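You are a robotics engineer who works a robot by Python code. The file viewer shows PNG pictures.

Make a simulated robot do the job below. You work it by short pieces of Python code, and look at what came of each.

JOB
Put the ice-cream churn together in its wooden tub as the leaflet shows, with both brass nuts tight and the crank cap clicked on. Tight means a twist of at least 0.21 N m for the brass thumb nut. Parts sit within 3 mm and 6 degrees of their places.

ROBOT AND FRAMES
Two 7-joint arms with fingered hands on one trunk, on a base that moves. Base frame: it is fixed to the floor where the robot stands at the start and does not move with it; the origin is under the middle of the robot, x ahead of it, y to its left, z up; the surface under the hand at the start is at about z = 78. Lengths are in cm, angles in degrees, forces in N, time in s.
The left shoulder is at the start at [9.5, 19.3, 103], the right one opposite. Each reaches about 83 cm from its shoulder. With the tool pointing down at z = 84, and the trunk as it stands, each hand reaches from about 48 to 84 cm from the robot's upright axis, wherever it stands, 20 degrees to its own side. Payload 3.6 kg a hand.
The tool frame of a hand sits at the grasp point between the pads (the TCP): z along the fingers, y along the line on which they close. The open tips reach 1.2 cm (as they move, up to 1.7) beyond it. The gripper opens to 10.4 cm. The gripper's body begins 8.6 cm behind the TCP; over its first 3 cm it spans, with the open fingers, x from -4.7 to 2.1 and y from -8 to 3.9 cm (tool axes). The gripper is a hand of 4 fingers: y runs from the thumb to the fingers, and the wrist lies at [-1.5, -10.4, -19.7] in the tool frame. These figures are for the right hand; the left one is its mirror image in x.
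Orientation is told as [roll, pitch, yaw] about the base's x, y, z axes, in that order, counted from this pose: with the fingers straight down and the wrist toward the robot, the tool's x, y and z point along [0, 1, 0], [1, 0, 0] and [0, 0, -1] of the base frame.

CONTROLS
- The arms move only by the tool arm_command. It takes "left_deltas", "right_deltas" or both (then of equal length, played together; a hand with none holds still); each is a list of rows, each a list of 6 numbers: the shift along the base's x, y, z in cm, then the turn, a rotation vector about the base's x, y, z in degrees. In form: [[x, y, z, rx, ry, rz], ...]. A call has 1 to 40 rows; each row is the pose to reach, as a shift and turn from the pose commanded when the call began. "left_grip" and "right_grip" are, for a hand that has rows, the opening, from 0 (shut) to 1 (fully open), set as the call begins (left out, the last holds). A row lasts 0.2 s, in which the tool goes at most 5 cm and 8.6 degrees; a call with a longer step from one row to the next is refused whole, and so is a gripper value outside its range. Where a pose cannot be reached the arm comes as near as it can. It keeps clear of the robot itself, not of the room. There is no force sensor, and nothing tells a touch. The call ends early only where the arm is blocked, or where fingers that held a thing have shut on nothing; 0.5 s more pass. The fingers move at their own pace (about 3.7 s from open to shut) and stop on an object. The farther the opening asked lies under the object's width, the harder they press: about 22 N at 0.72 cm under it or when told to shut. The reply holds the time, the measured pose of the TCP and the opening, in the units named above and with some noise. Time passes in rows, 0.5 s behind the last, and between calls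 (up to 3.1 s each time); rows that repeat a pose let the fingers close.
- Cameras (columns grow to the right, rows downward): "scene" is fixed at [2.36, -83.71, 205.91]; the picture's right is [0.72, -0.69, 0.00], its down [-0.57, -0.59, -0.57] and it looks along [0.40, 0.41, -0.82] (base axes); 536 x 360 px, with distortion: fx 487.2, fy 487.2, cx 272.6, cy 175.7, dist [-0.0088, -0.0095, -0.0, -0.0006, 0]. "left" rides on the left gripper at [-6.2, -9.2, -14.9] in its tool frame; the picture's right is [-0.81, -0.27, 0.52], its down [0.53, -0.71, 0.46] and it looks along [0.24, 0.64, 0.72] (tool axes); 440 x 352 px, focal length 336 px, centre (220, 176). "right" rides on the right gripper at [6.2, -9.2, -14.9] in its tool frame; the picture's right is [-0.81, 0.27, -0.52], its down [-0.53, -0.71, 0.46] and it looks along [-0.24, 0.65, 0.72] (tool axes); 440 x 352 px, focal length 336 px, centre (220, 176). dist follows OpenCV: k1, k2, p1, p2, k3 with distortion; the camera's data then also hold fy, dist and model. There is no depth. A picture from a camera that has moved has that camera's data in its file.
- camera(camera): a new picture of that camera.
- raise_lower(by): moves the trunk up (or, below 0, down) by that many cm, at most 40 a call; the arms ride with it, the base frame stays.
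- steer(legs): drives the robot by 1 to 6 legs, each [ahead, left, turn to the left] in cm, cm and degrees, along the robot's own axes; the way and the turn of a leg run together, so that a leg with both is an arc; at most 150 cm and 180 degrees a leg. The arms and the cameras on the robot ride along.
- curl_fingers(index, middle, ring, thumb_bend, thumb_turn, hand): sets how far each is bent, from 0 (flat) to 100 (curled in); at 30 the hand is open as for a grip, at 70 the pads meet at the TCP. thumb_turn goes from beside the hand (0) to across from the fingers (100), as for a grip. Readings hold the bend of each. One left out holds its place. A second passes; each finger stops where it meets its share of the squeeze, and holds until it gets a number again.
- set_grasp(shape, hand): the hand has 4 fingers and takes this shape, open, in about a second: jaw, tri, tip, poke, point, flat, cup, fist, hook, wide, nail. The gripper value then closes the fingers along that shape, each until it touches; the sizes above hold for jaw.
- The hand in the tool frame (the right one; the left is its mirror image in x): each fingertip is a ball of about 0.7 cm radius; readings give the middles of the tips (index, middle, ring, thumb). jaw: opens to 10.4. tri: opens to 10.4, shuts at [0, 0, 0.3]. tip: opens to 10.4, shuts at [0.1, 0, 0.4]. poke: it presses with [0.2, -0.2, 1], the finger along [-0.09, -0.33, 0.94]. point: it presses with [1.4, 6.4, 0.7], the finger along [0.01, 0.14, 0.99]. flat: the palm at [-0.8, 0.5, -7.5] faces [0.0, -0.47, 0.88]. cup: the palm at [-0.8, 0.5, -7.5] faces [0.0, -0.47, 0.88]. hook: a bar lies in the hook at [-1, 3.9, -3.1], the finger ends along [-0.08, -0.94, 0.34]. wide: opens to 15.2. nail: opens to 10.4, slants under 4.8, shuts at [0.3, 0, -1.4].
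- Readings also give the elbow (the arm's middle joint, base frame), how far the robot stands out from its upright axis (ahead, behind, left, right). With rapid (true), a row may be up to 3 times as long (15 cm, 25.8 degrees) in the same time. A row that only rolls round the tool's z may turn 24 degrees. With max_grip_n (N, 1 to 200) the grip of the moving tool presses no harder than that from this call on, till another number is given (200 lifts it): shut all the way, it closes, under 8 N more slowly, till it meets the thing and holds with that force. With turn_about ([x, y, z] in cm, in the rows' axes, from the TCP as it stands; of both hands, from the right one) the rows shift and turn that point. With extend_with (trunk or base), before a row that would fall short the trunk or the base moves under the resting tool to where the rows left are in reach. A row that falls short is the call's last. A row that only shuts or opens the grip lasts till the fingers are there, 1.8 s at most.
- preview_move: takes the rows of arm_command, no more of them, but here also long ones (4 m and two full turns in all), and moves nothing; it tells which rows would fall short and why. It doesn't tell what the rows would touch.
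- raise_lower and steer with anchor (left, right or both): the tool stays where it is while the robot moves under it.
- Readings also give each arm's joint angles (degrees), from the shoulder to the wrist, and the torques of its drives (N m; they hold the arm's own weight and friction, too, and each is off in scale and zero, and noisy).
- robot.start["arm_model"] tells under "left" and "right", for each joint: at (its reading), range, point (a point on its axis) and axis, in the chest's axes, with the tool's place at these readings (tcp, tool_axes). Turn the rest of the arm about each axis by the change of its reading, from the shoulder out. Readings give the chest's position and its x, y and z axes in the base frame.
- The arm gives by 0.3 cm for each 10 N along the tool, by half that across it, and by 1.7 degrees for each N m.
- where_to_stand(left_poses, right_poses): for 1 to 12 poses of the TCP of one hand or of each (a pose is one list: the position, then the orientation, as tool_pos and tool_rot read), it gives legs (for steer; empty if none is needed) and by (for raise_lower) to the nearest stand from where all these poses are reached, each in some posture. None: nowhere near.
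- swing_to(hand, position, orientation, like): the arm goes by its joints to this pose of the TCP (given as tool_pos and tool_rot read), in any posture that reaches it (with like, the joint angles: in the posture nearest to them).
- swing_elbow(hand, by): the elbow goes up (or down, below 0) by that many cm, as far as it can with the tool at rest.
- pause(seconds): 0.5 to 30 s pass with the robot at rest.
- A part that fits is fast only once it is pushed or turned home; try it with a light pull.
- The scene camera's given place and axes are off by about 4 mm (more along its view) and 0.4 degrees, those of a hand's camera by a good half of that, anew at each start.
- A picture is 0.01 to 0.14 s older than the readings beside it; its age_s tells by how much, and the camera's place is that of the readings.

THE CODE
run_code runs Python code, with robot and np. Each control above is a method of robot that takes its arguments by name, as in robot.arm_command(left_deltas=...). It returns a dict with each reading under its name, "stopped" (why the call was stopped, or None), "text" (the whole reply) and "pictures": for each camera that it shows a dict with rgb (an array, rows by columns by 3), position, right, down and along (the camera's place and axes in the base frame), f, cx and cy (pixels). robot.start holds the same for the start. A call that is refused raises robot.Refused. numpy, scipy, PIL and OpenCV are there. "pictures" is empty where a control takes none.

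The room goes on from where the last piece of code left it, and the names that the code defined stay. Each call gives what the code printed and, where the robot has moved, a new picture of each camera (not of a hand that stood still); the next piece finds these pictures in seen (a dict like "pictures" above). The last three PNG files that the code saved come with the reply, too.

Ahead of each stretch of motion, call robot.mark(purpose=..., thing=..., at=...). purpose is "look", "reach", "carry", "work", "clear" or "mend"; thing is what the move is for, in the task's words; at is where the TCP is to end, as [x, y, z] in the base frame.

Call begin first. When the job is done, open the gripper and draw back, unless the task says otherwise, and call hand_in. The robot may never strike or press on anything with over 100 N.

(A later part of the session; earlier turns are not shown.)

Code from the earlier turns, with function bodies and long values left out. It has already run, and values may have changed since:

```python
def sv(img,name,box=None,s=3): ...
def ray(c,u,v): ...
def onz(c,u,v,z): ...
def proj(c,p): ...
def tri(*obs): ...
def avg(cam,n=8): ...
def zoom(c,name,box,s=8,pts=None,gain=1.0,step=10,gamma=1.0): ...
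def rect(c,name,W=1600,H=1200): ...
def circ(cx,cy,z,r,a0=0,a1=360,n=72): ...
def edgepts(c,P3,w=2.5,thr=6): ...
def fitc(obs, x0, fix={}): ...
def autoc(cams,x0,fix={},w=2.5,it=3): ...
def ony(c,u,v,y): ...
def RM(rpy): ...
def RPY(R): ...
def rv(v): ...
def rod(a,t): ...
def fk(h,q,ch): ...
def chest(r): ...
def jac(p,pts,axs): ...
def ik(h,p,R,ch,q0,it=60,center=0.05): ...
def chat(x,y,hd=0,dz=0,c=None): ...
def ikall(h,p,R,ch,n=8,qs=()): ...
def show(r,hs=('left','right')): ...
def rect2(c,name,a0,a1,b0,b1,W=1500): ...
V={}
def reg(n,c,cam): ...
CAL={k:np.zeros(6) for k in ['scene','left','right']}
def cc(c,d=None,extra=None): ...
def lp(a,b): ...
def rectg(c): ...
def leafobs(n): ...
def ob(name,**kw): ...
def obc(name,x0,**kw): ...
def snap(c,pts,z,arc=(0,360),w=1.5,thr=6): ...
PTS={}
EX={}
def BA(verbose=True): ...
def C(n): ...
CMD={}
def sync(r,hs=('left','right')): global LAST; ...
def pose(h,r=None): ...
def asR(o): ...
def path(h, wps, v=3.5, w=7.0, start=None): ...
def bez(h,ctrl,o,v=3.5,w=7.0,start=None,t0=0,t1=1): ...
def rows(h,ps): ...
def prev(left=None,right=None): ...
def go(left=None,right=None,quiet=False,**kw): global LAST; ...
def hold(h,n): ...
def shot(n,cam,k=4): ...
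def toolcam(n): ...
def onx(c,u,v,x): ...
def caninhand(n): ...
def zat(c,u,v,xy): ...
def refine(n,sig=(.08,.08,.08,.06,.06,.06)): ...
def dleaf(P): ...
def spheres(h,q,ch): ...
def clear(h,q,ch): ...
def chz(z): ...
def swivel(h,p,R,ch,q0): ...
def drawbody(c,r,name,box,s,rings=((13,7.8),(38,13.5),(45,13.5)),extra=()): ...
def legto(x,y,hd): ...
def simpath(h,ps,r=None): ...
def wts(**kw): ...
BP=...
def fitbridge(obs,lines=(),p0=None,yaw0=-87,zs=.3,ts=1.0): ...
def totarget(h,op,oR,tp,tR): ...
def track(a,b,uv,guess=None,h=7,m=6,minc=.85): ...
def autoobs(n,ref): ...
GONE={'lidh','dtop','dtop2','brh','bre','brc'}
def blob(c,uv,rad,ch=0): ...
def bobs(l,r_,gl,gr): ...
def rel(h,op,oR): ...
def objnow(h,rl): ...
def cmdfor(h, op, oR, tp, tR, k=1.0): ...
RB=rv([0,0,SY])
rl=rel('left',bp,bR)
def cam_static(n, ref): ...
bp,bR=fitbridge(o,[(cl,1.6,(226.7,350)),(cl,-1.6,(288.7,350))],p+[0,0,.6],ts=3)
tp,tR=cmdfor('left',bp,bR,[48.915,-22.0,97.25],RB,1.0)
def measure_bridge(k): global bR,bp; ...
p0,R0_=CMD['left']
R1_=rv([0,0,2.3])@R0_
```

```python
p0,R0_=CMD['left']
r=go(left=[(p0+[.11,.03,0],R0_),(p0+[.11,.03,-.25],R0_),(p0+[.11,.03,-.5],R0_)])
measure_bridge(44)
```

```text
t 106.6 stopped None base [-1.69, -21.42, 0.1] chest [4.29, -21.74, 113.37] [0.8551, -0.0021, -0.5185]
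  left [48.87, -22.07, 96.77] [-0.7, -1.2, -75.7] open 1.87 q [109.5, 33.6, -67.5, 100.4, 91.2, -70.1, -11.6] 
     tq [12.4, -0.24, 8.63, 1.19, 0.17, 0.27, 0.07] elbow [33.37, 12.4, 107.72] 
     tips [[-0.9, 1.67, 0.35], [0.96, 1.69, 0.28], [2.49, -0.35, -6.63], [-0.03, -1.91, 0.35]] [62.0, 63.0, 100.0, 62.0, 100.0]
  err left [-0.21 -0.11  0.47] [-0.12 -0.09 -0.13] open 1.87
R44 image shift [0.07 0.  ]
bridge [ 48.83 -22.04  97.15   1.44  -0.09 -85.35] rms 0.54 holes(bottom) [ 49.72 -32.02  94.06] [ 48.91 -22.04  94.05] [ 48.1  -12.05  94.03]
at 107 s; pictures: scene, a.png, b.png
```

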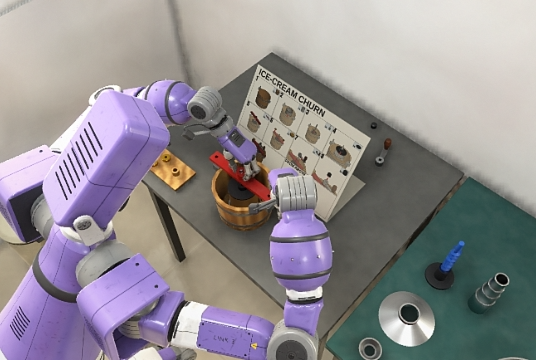

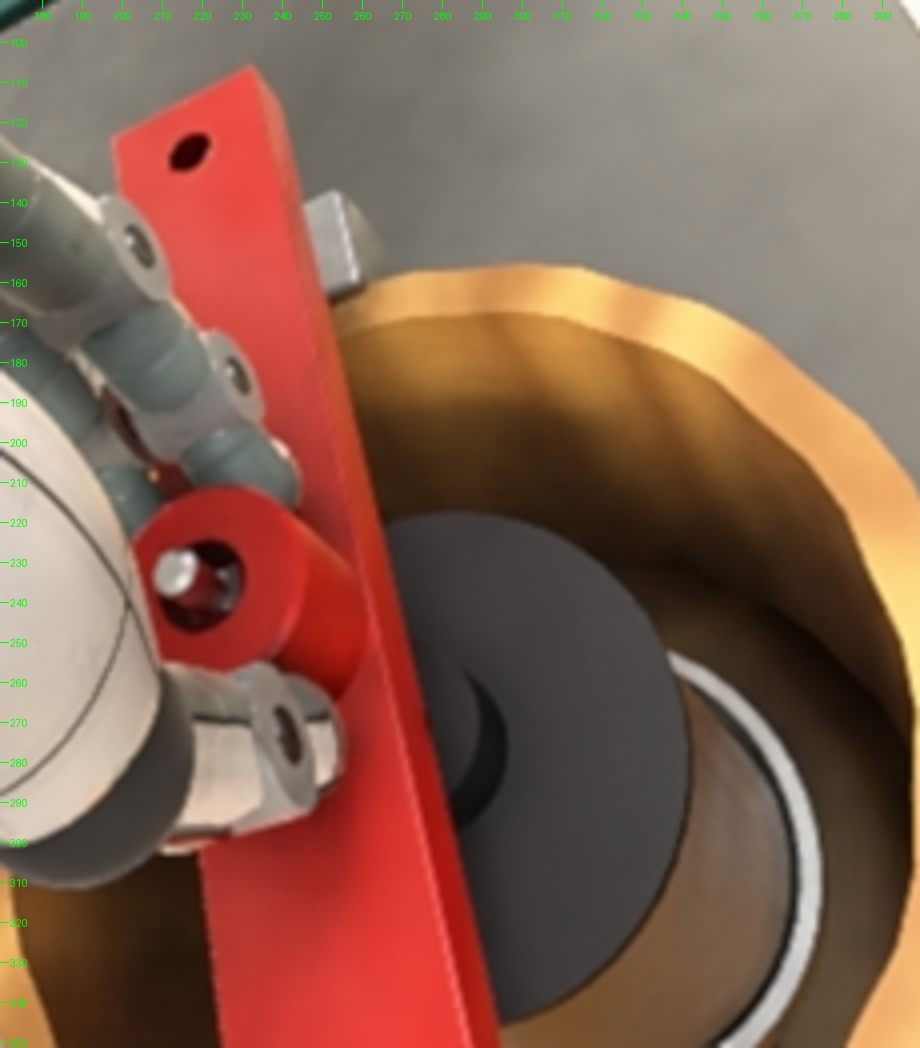

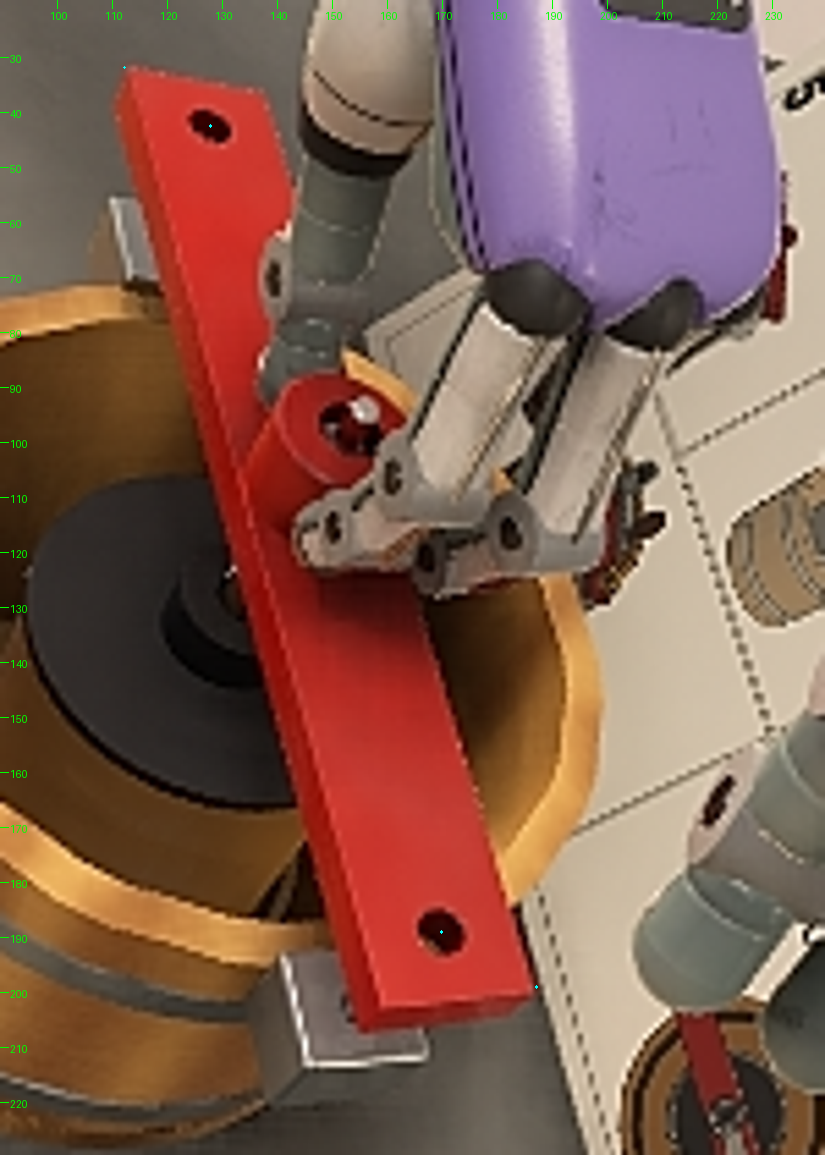

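```python
p0,R0_=CMD['left']
r=go(left=[(p0+[0,.01,.12],rv([0,0,-a])@R0_) for a in (.4,.8,1.2,1.6,2.0,2.3)])
measure_bridge(45)
```

```text
t 108.0 stopped None base [-1.69, -21.42, 0.1] chest [4.31, -21.76, 113.37] [0.855, -0.0021, -0.5187]
  left [48.89, -22.02, 96.77] [-0.7, -0.9, -77.6] open 1.92 q [109.4, 33.3, -67.2, 99.5, 92.4, -70.7, -14.2] 
     tq [12.14, 0.63, 9.03, 0.86, 0.2, 0.0, -0.08] elbow [33.26, 12.27, 107.72] 
     tips [[-0.94, 1.83, 0.39], [0.96, 1.69, 0.28], [2.49, -0.35, -6.63], [-0.14, -1.88, 0.31]] [61.0, 63.0, 100.0, 62.0, 100.0]
  err left [-0.19 -0.07  0.35] [ 0.17 -0.02  0.27] open 1.92
R45 image shift [ 0.08 -0.08]
bridge [ 48.83 -21.99  97.12   0.95  -0.08 -85.52] rms 1.01 holes(bottom) [ 49.67 -31.98  94.04] [ 48.88 -21.99  94.02] [ 48.1  -12.    94.01]
at 108 s; pictures: scene, a.png, b.png
```

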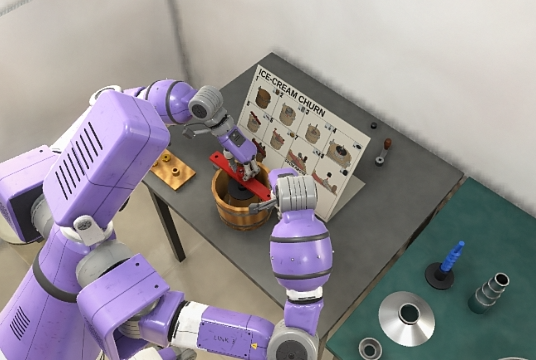

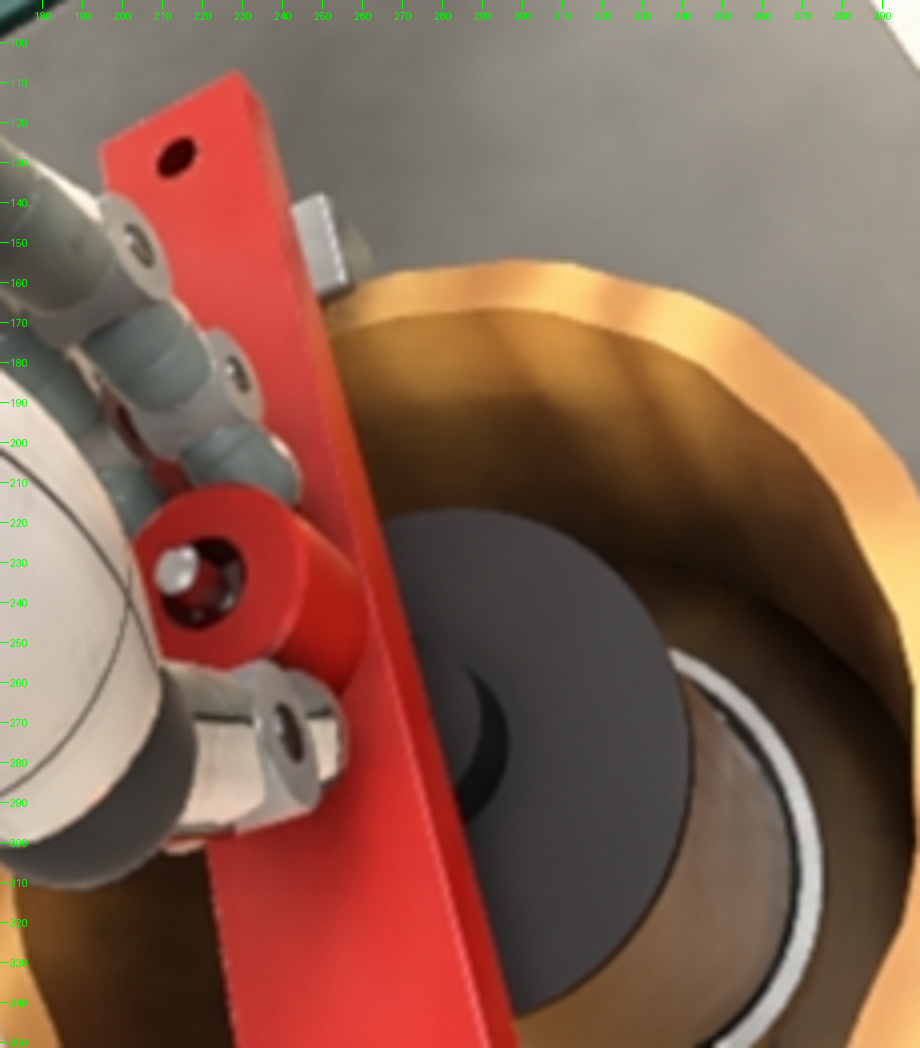

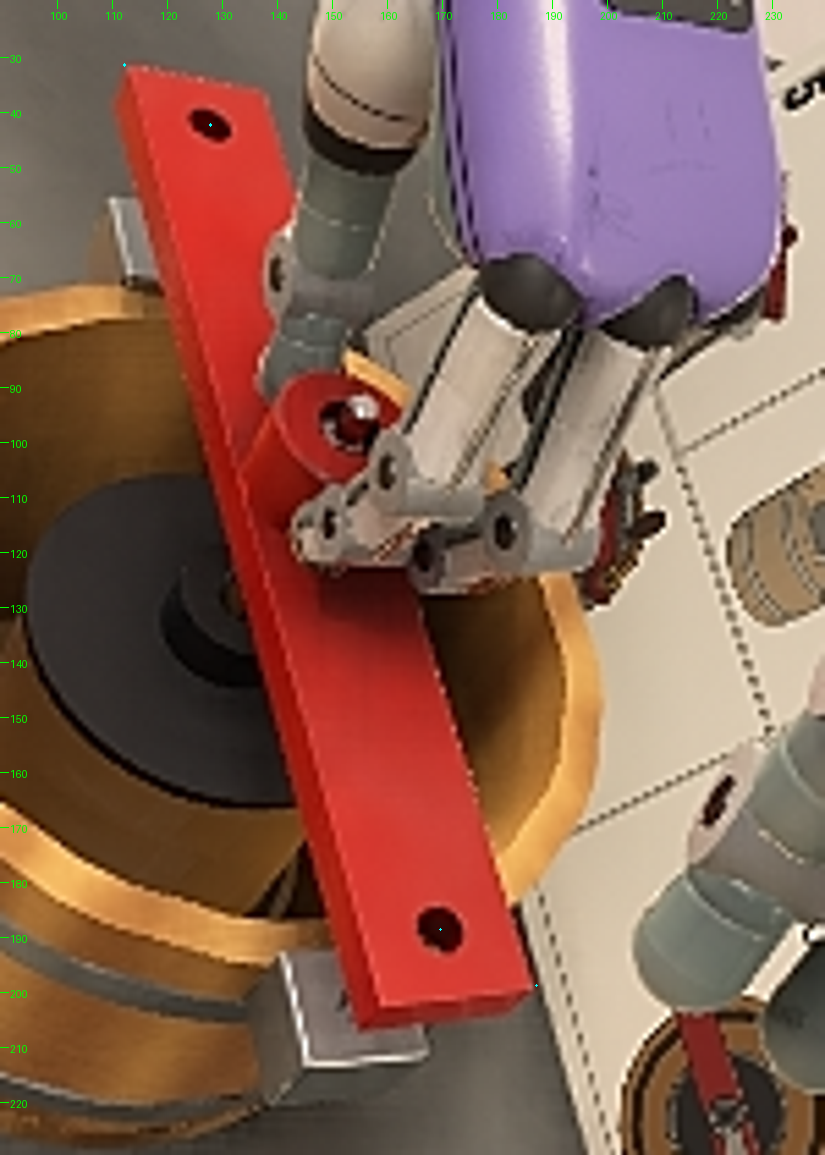

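```python
p0,R0_=CMD['left']
r=go(left=[(p0+[0,0,z],rv([0,0,-a])@R0_) for a,z in ((.3,.06),(.6,.12),(.9,.16),(1.2,.18),(1.5,.2))])
measure_bridge(46)
```

```text
t 109.3 stopped None base [-1.69, -21.42, 0.1] chest [4.33, -21.75, 113.36] [0.8549, -0.0021, -0.5188]
  left [48.86, -21.88, 96.72] [-0.8, -0.8, -79.4] open 1.89 q [109.4, 32.9, -67.0, 98.7, 93.5, -71.5, -16.4] 
     tq [14.65, -0.41, 12.07, 0.95, 0.33, 0.57, -0.02] elbow [33.73, 12.24, 107.8] 
     tips [[-0.94, 1.83, 0.39], [0.96, 1.69, 0.28], [2.49, -0.35, -6.63], [0.03, -1.78, 0.28]] [61.0, 63.0, 100.0, 62.0, 100.0]
  err left [-0.22  0.07  0.1 ] [ 0.25  0.09 -0.03] open 1.89
R46 image shift [ 0.02 -0.06]
bridge [ 48.81 -21.96  97.11   0.22  -0.63 -87.98] rms 0.82 holes(bottom) [ 49.18 -32.01  94.12] [ 48.83 -21.99  94.01] [ 48.47 -11.98  93.9 ]
at 109 s; pictures: scene, a.png, b.png
```

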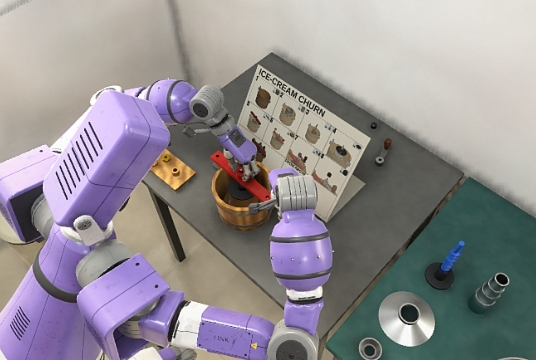

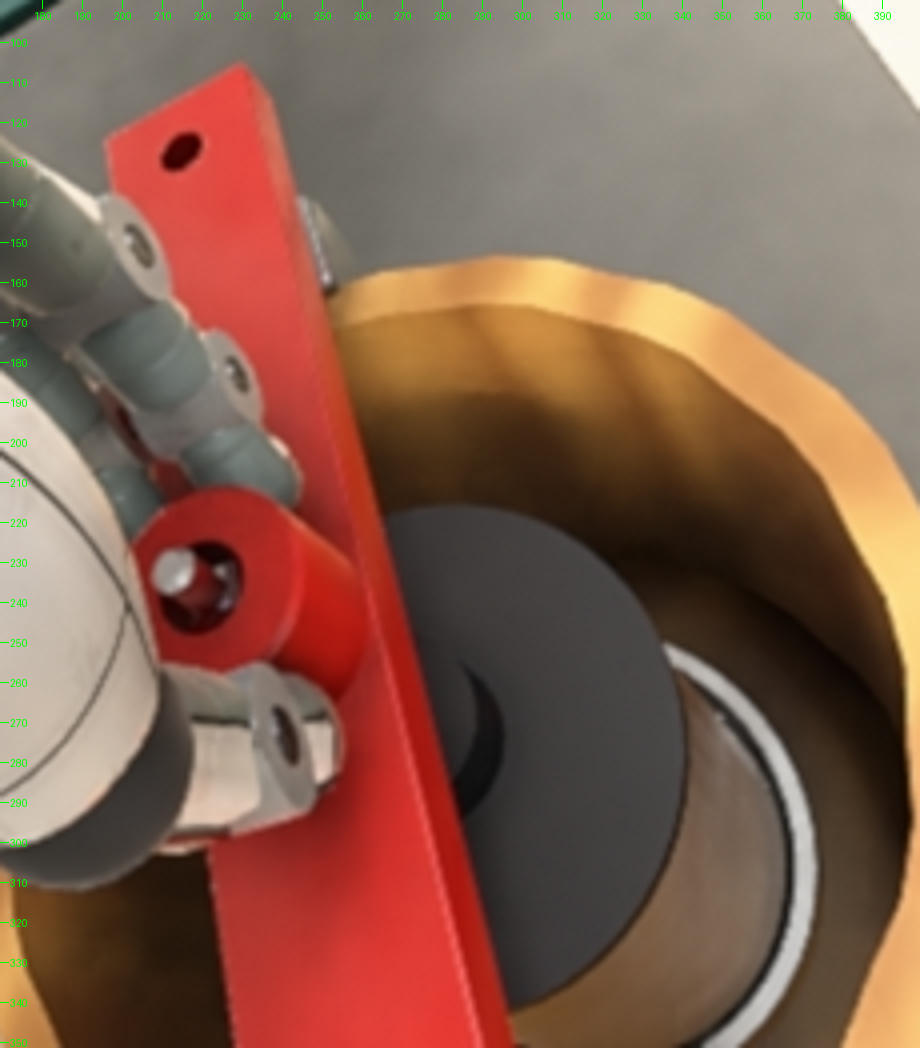

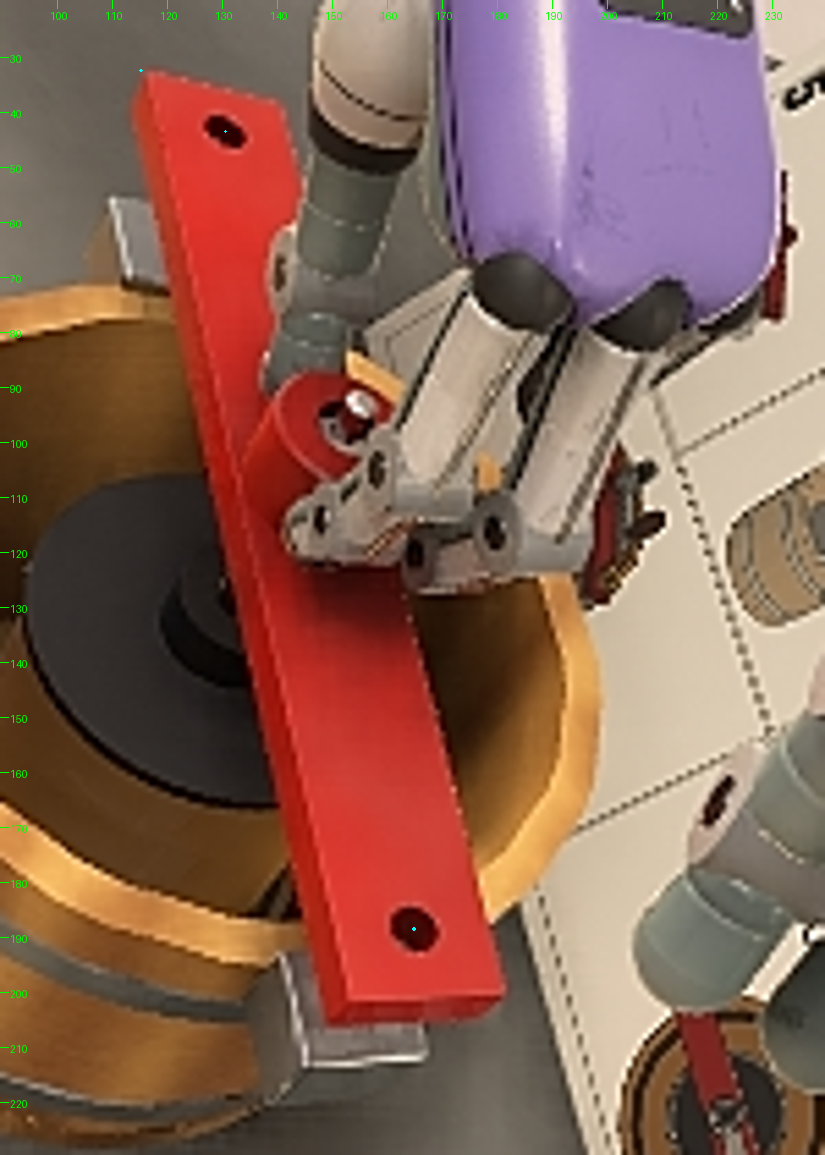

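```python
p0,R0_=CMD['left']
r=go(left=[(p0+[x,0,z],rv([0,0,a])@R0_) for x,a,z in ((.04,.35,-.03),(.08,.7,-.06),(.11,1.0,-.1),(.11,1.1,-.2),(.11,1.1,-.3))])
measure_bridge(47)
```

```text
t 110.7 stopped None base [-1.69, -21.42, 0.1] chest [4.33, -21.75, 113.36] [0.8549, -0.0021, -0.5188]
  left [49.02, -22.0, 96.27] [-0.9, -0.7, -78.1] open 1.89 q [109.2, 33.0, -67.2, 98.8, 92.7, -71.1, -15.2] 
     tq [14.32, 0.0, 11.81, 1.06, 0.27, 0.66, -0.04] elbow [33.67, 12.17, 107.55] 
     tips [[-0.94, 1.83, 0.39], [0.96, 1.69, 0.28], [2.49, -0.35, -6.63], [0.03, -1.78, 0.28]] [61.0, 63.0, 100.0, 62.0, 100.0]
  err left [-0.17 -0.05 -0.05] [0.32 0.22 0.17] open 1.89
R47 image shift [ 0.04 -0.07]
bridge [ 48.92 -21.98  96.87   0.18  -0.22 -87.37] rms 0.72 holes(bottom) [ 49.39 -32.    93.81] [ 48.93 -21.99  93.77] [ 48.47 -11.98  93.73]
at 111 s; pictures: scene, a.png, b.png
```

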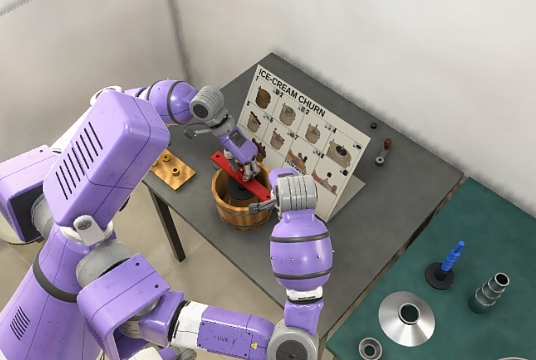

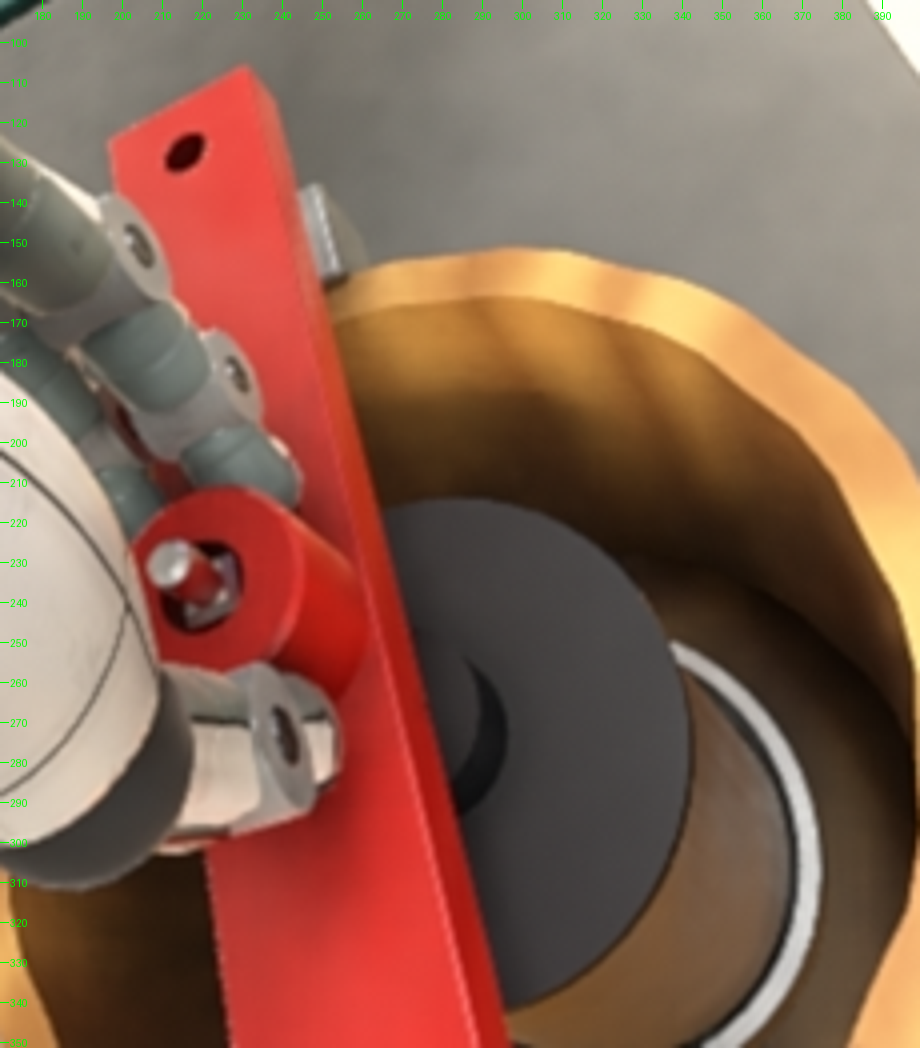

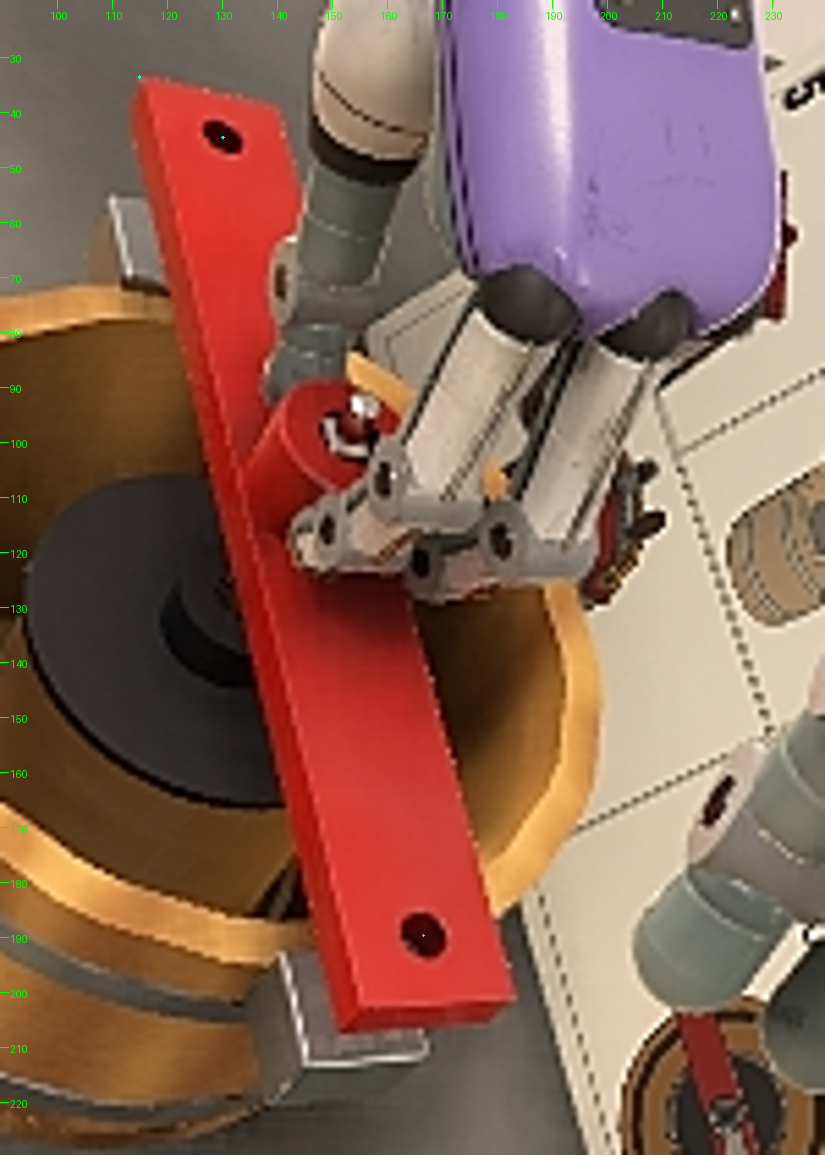

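```python
p0,R0_=CMD['left']
r=go(left=path('left',[(p0+[-.03,0,-1.1],None,.3)]))
if pose('left')[0][2]-CMD['left'][0][2]<.3:
    r=go(left=path('left',[(p0+[-.03,0,-2.6],None,.4)]))
shot('L48','left'); shot('R48','right')
zoom(L48,'a.png',(170,90,400,352),4);zoom(R48,'b.png',(80,20,240,230),5.5)
```

```text
t 111.9 stopped None base [-1.69, -21.42, 0.1] chest [4.32, -21.75, 113.36] [0.8549, -0.0021, -0.5188]
  left [49.08, -22.0, 95.33] [-0.9, -0.7, -78.0] open 1.87 q [108.1, 33.0, -67.6, 98.8, 91.8, -70.2, -15.6] 
     tq [14.21, 0.56, 11.85, 1.51, 0.17, 0.71, 0.01] elbow [33.13, 11.94, 106.94] 
     tips [[-0.94, 1.83, 0.39], [0.75, 1.82, 0.41], [2.49, -0.35, -6.63], [0.03, -1.78, 0.28]] [61.0, 62.0, 100.0, 62.0, 100.0]
  err left [-0.08 -0.05  0.11] [0.32 0.22 0.27] open 1.87
t 113.0 stopped None base [-1.69, -21.42, 0.1] chest [4.26, -21.73, 113.32] [0.8552, -0.0021, -0.5184]
  left [49.16, -21.92, 94.14] [-0.3, -1.3, -78.3] open 1.87 q [106.4, 33.5, -67.8, 99.4, 90.7, -68.7, -16.5] 
     tq [11.45, 0.81, 8.01, 1.34, 0.11, -0.08, -0.12] elbow [32.94, 12.53, 106.24] 
     tips [[-0.94, 1.83, 0.39], [0.75, 1.82, 0.41], [2.49, -0.35, -6.63], [0.03, -1.78, 0.28]] [61.0, 62.0, 100.0, 62.0, 100.0]
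  err left [0.   0.03 0.42] [-0.14 -0.49 -0.02] open 1.87
at 113 s; pictures: scene, left, a.png, b.png
```

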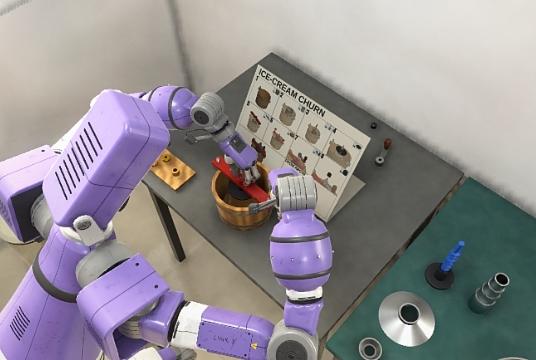

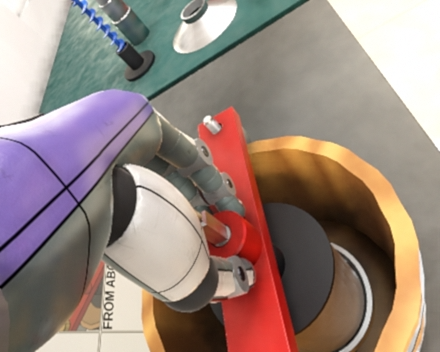

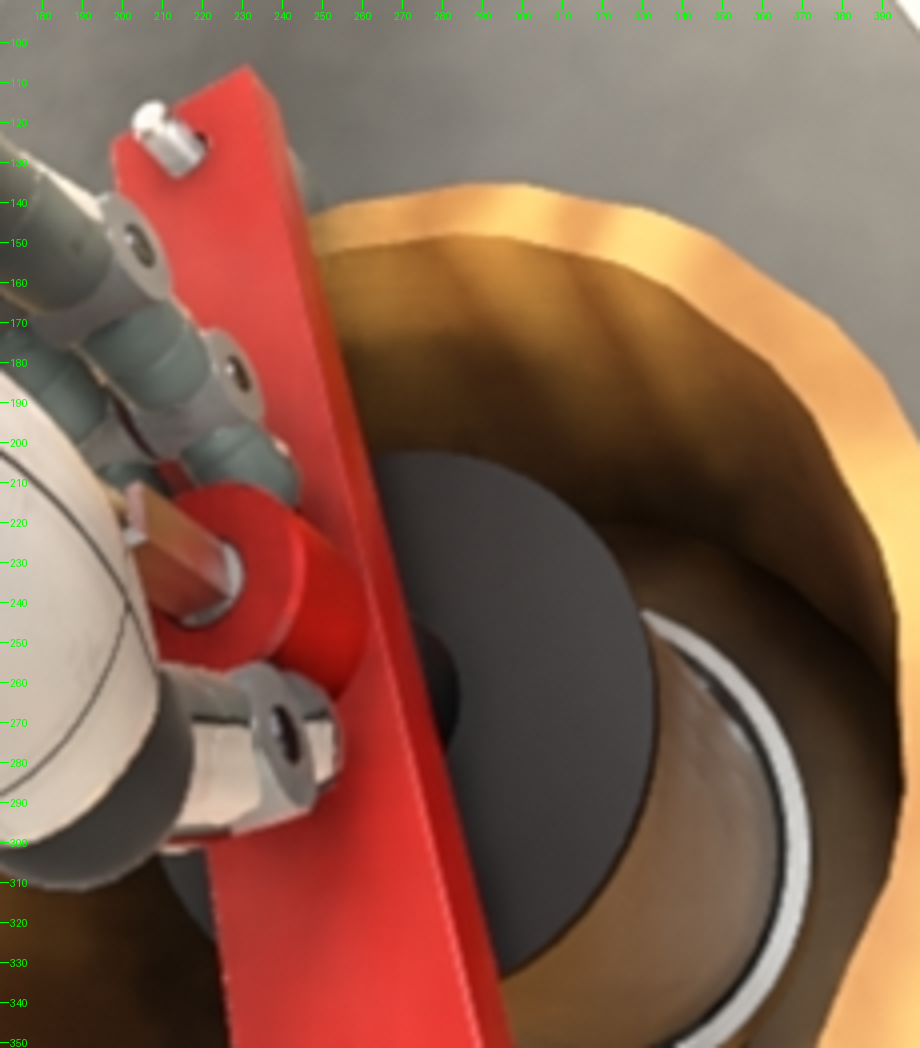

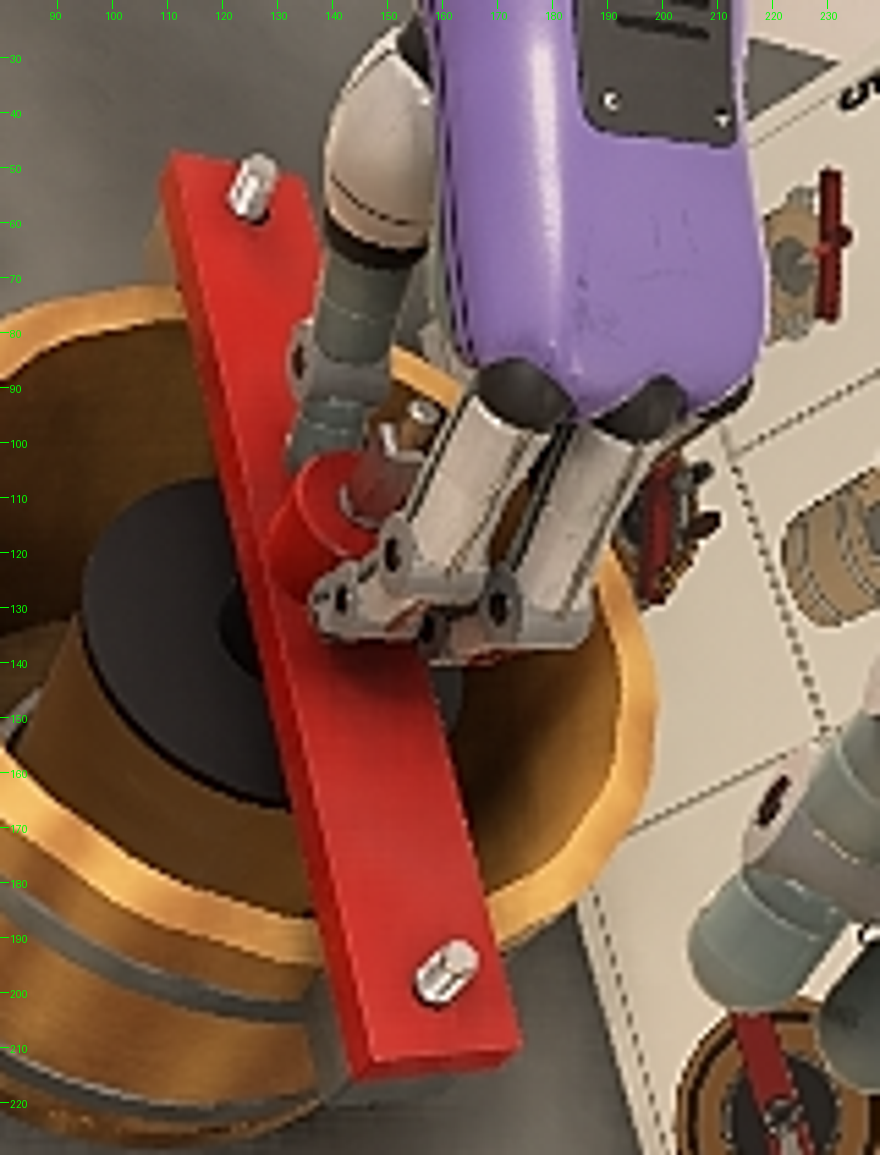

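```python
zoom(R48,'a.png',(0,0,90,75),14); zoom(S30,'b.png',(140,142,200,195),18)
print('nutB',tri((C('R39'),49.7,11.5),(C('S30'),165.2,156.3)))
print('nutA',tri((C('R39'),20,5),(C('S2'),152.6,161.2)))
```

```text
nutB (array([42.76, 10.22, 78.57]), [0.19, 0.19])
nutA (array([38.77, 12.58, 76.69]), [0.61, 0.61])
at 113 s; pictures: a.png, b.png
```

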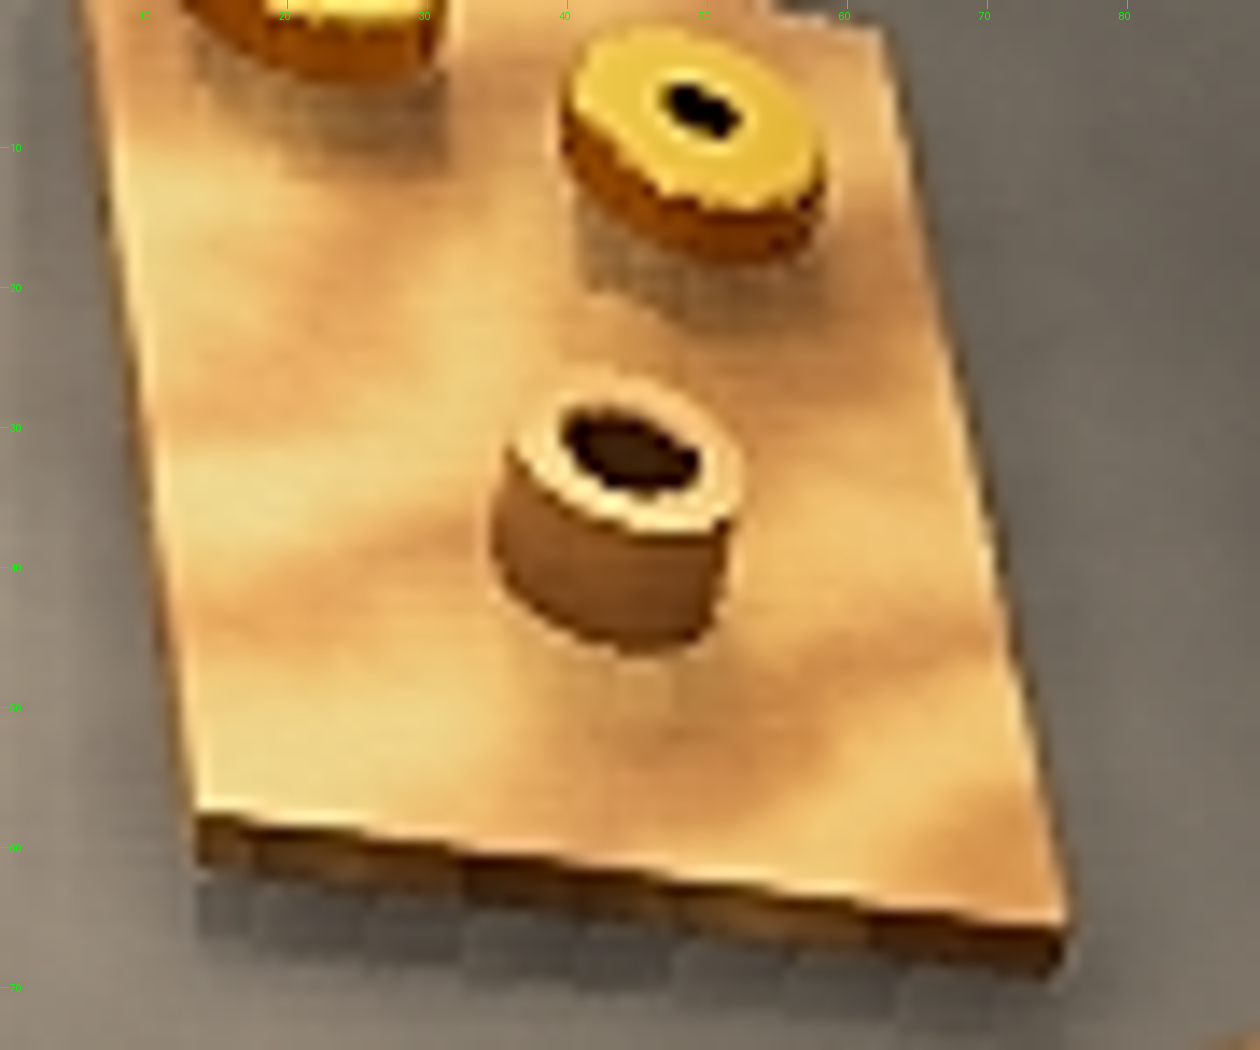

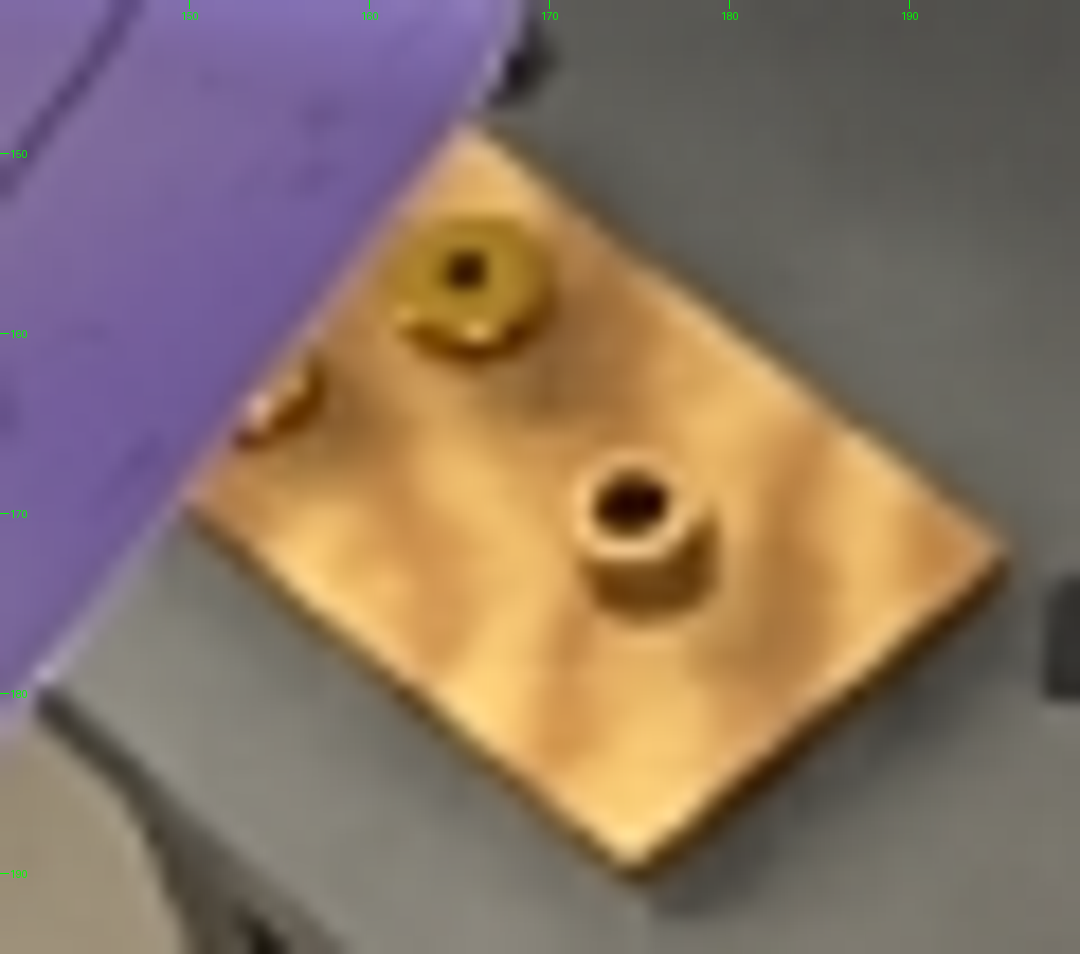

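```python
print('nutB',tri((C('R39'),49.6,7.4),(C('S30'),165.3,156.5)),onz(C('S30'),165.3,156.5,79.8),onz(C('S2'),152.6,161.2,79.8))
robot.mark(purpose='clear',thing='red bridge',at=[49,-22,101])
p0,R0_=CMD['left']
r=go(left=[(p0+[0,0,.4],R0_)]*3,left_grip=0.48,quiet=True)
robot.mark(purpose='reach',thing='brass nut',at=[42.4,9.3,80])
p0=CMD['left'][0]
a=path('left',[(p0+[0,0,4],None,2)]); a+=bez('left',[p0+[0,0,13],[46,-5,106],[42.4,9.3,101],[42.4,9.3,85.5]],[0,0,-90],start=a[-1],t0=.15)
print(np.array([x[0] for x in a])); t=prev(left=a); print(t)
if t.startswith('every'):
    r=go(left=a); shot('L49','left'); shot('R49','right')
    zoom(L49,'a.png',(190,150,400,352),6); zoom(R49,'b.png',(80,30,220,230),5.5)
```

```text
nutB (array([42.31,  8.89, 80.38]), [0.04, 0.04]) [42.54  9.34 79.8 ] [38.45 10.67 79.8 ]
  err left [-0.15 -0.01 -0.01] [ 0.27  0.   -0.03] open 3.65
[[ 49.16 -21.95  96.12]
 [ 49.16 -21.95  98.12]
 [ 49.11 -21.68  99.83]
 [ 48.7  -19.57 102.48]
 [ 48.07 -16.42 103.76]
 [ 47.38 -13.04 104.16]
 [ 46.68  -9.64 103.99]
 [ 45.96  -6.29 103.38]
 [ 45.25  -3.05 102.36]
 [ 44.57   0.04 100.93]
 [ 43.92   2.89  99.05]
 [ 43.34   5.37  96.69]
 [ 42.88   7.33  93.86]
 [ 42.57   8.62  90.65]
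 [ 42.42   9.23  87.24]
 [ 42.4    9.3   85.5 ]]
every row is in reach
left fingertips at the last pose, as now bent (base frame): [[41.4, 6.5, 85.1], [43.1, 6.4, 85.2], [44.8, 9.9, 91.8], [42.3, 12.1, 85.3]]
t 117.8 stopped None base [-1.69, -21.42, 0.1] chest [4.29, -21.72, 113.32] [0.855, -0.0021, -0.5186]
  left [42.11, 9.32, 85.79] [-0.4, 0.1, -90.2] open 4.96 q [85.0, 74.3, -58.3, 96.5, 116.0, -76.5, -75.2] 
     tq [8.87, 5.53, 10.06, 1.57, 0.49, 0.07, 0.1] elbow [15.85, 26.86, 107.27] 
     tips [[-0.85, 3.11, 0.4], [0.78, 3.14, 0.37], [2.55, -0.72, -5.59], [0.01, -3.33, 0.26]] [51.0, 50.0, 95.0, 51.0, 100.0]
  err left [-0.29  0.02  0.29] [ 0.1  0.4 -0.2] open 4.96
at 118 s; pictures: scene, left, a.png, b.png
```

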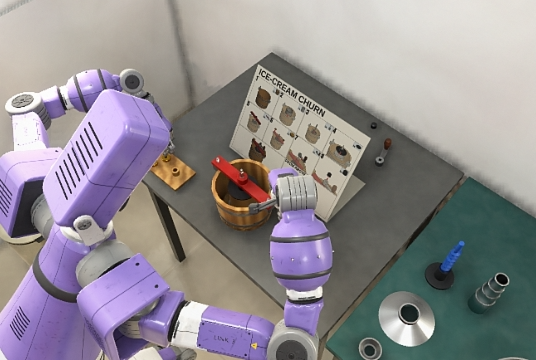

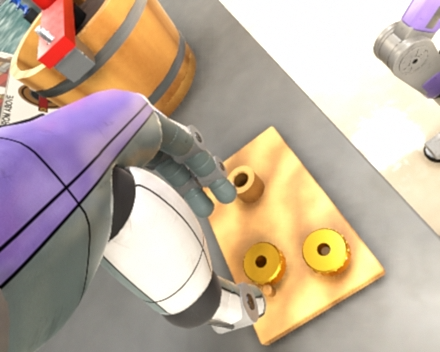

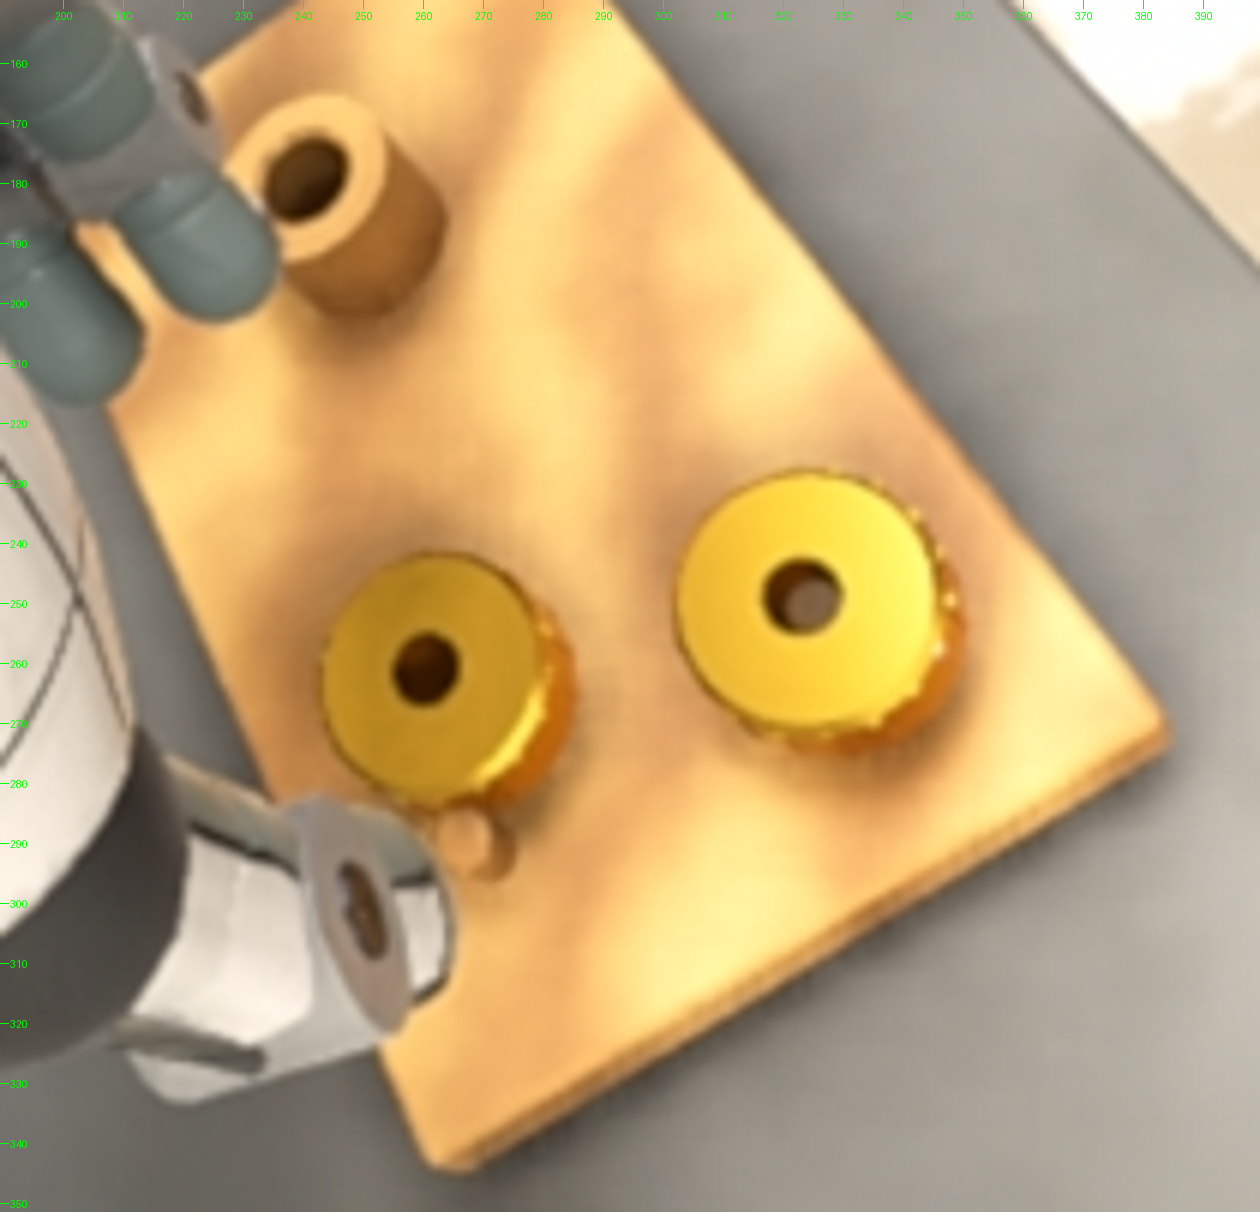

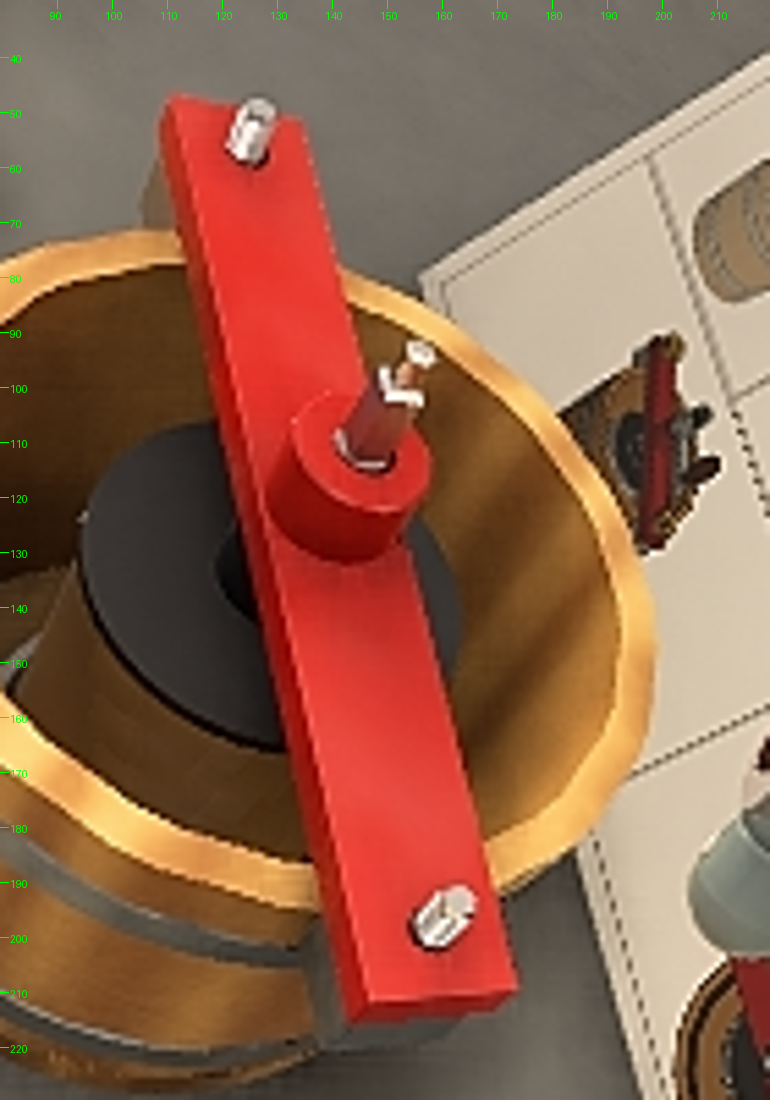

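```python
ob('nB',L49=(260.4,261),R39=(49.6,7.4),S0=(165.3,156.5)); ob('nA',L49=(323.2,248.8),S0=(152.6,161.2)); ob('hold',L49=(240.5,179.3),R39=(44.6,31.7),S0=(174.5,169.4)); GONE|={'nA','nB'}
BA(False); print(CAL,{k:PTS[k] for k in('nA','nB','hold','sRtop','sLtop')})
c=C('L49'); print([onz(c,267,289.5,z) for z in (79.4,79.7)])
for k,pts in dict(nB=[(243,263),(262,241.3),(279.6,260),(260,282)],nA=[(301.7,250),(324,227.5),(345.5,249),(323,270.7)]).items(): print(fitc([(c,pts)],np.r_[PTS[k],1.4],{2:PTS[k][2]}))
print(fitc([(c,[(316.6,249),(323.2,242.3),(330,249),(323.2,255.3)])],np.r_[PTS['nA'],.4],{2:PTS['nA'][2]}))
print('nut bottom',fitc([(c,[(285.3,263),(283,272),(277,280.5)])],np.r_[PTS['nB'],1.45],{0:PTS['nB'][0],1:PTS['nB'][1],3:1.45}))
```

```text
{'scene': array([ 0.06,  0.12, -0.17, -0.09, -0.27,  0.37]), 'left': array([-0.06, -0.08, -0.11,  0.04,  0.06,  0.05]), 'right': array([ 0.08, -0.09,  0.59,  0.01, -0.07,  0.21])} {'nA': array([38.34, 10.26, 80.37]), 'nB': array([42.38,  8.94, 80.37]), 'hold': array([41.26,  2.42, 80.77]), 'sRtop': array([ 49.46, -31.98,  93.9 ]), 'sLtop': array([ 48.42, -11.96,  93.92])}
[array([43.  , 10.47, 79.4 ]), array([42.91, 10.58, 79.7 ])]
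(array([42.36,  8.95, 80.37,  1.35]), 0.015, 4)
(array([38.35, 10.23, 80.37,  1.35]), 0.009, 4)
(array([38.34, 10.25, 80.37,  0.41]), 0.001, 4)
nut bottom (array([42.38,  8.94, 79.64,  1.45]), 0.011, 3)
at 118 s; pictures: none, as the robot has not moved
```

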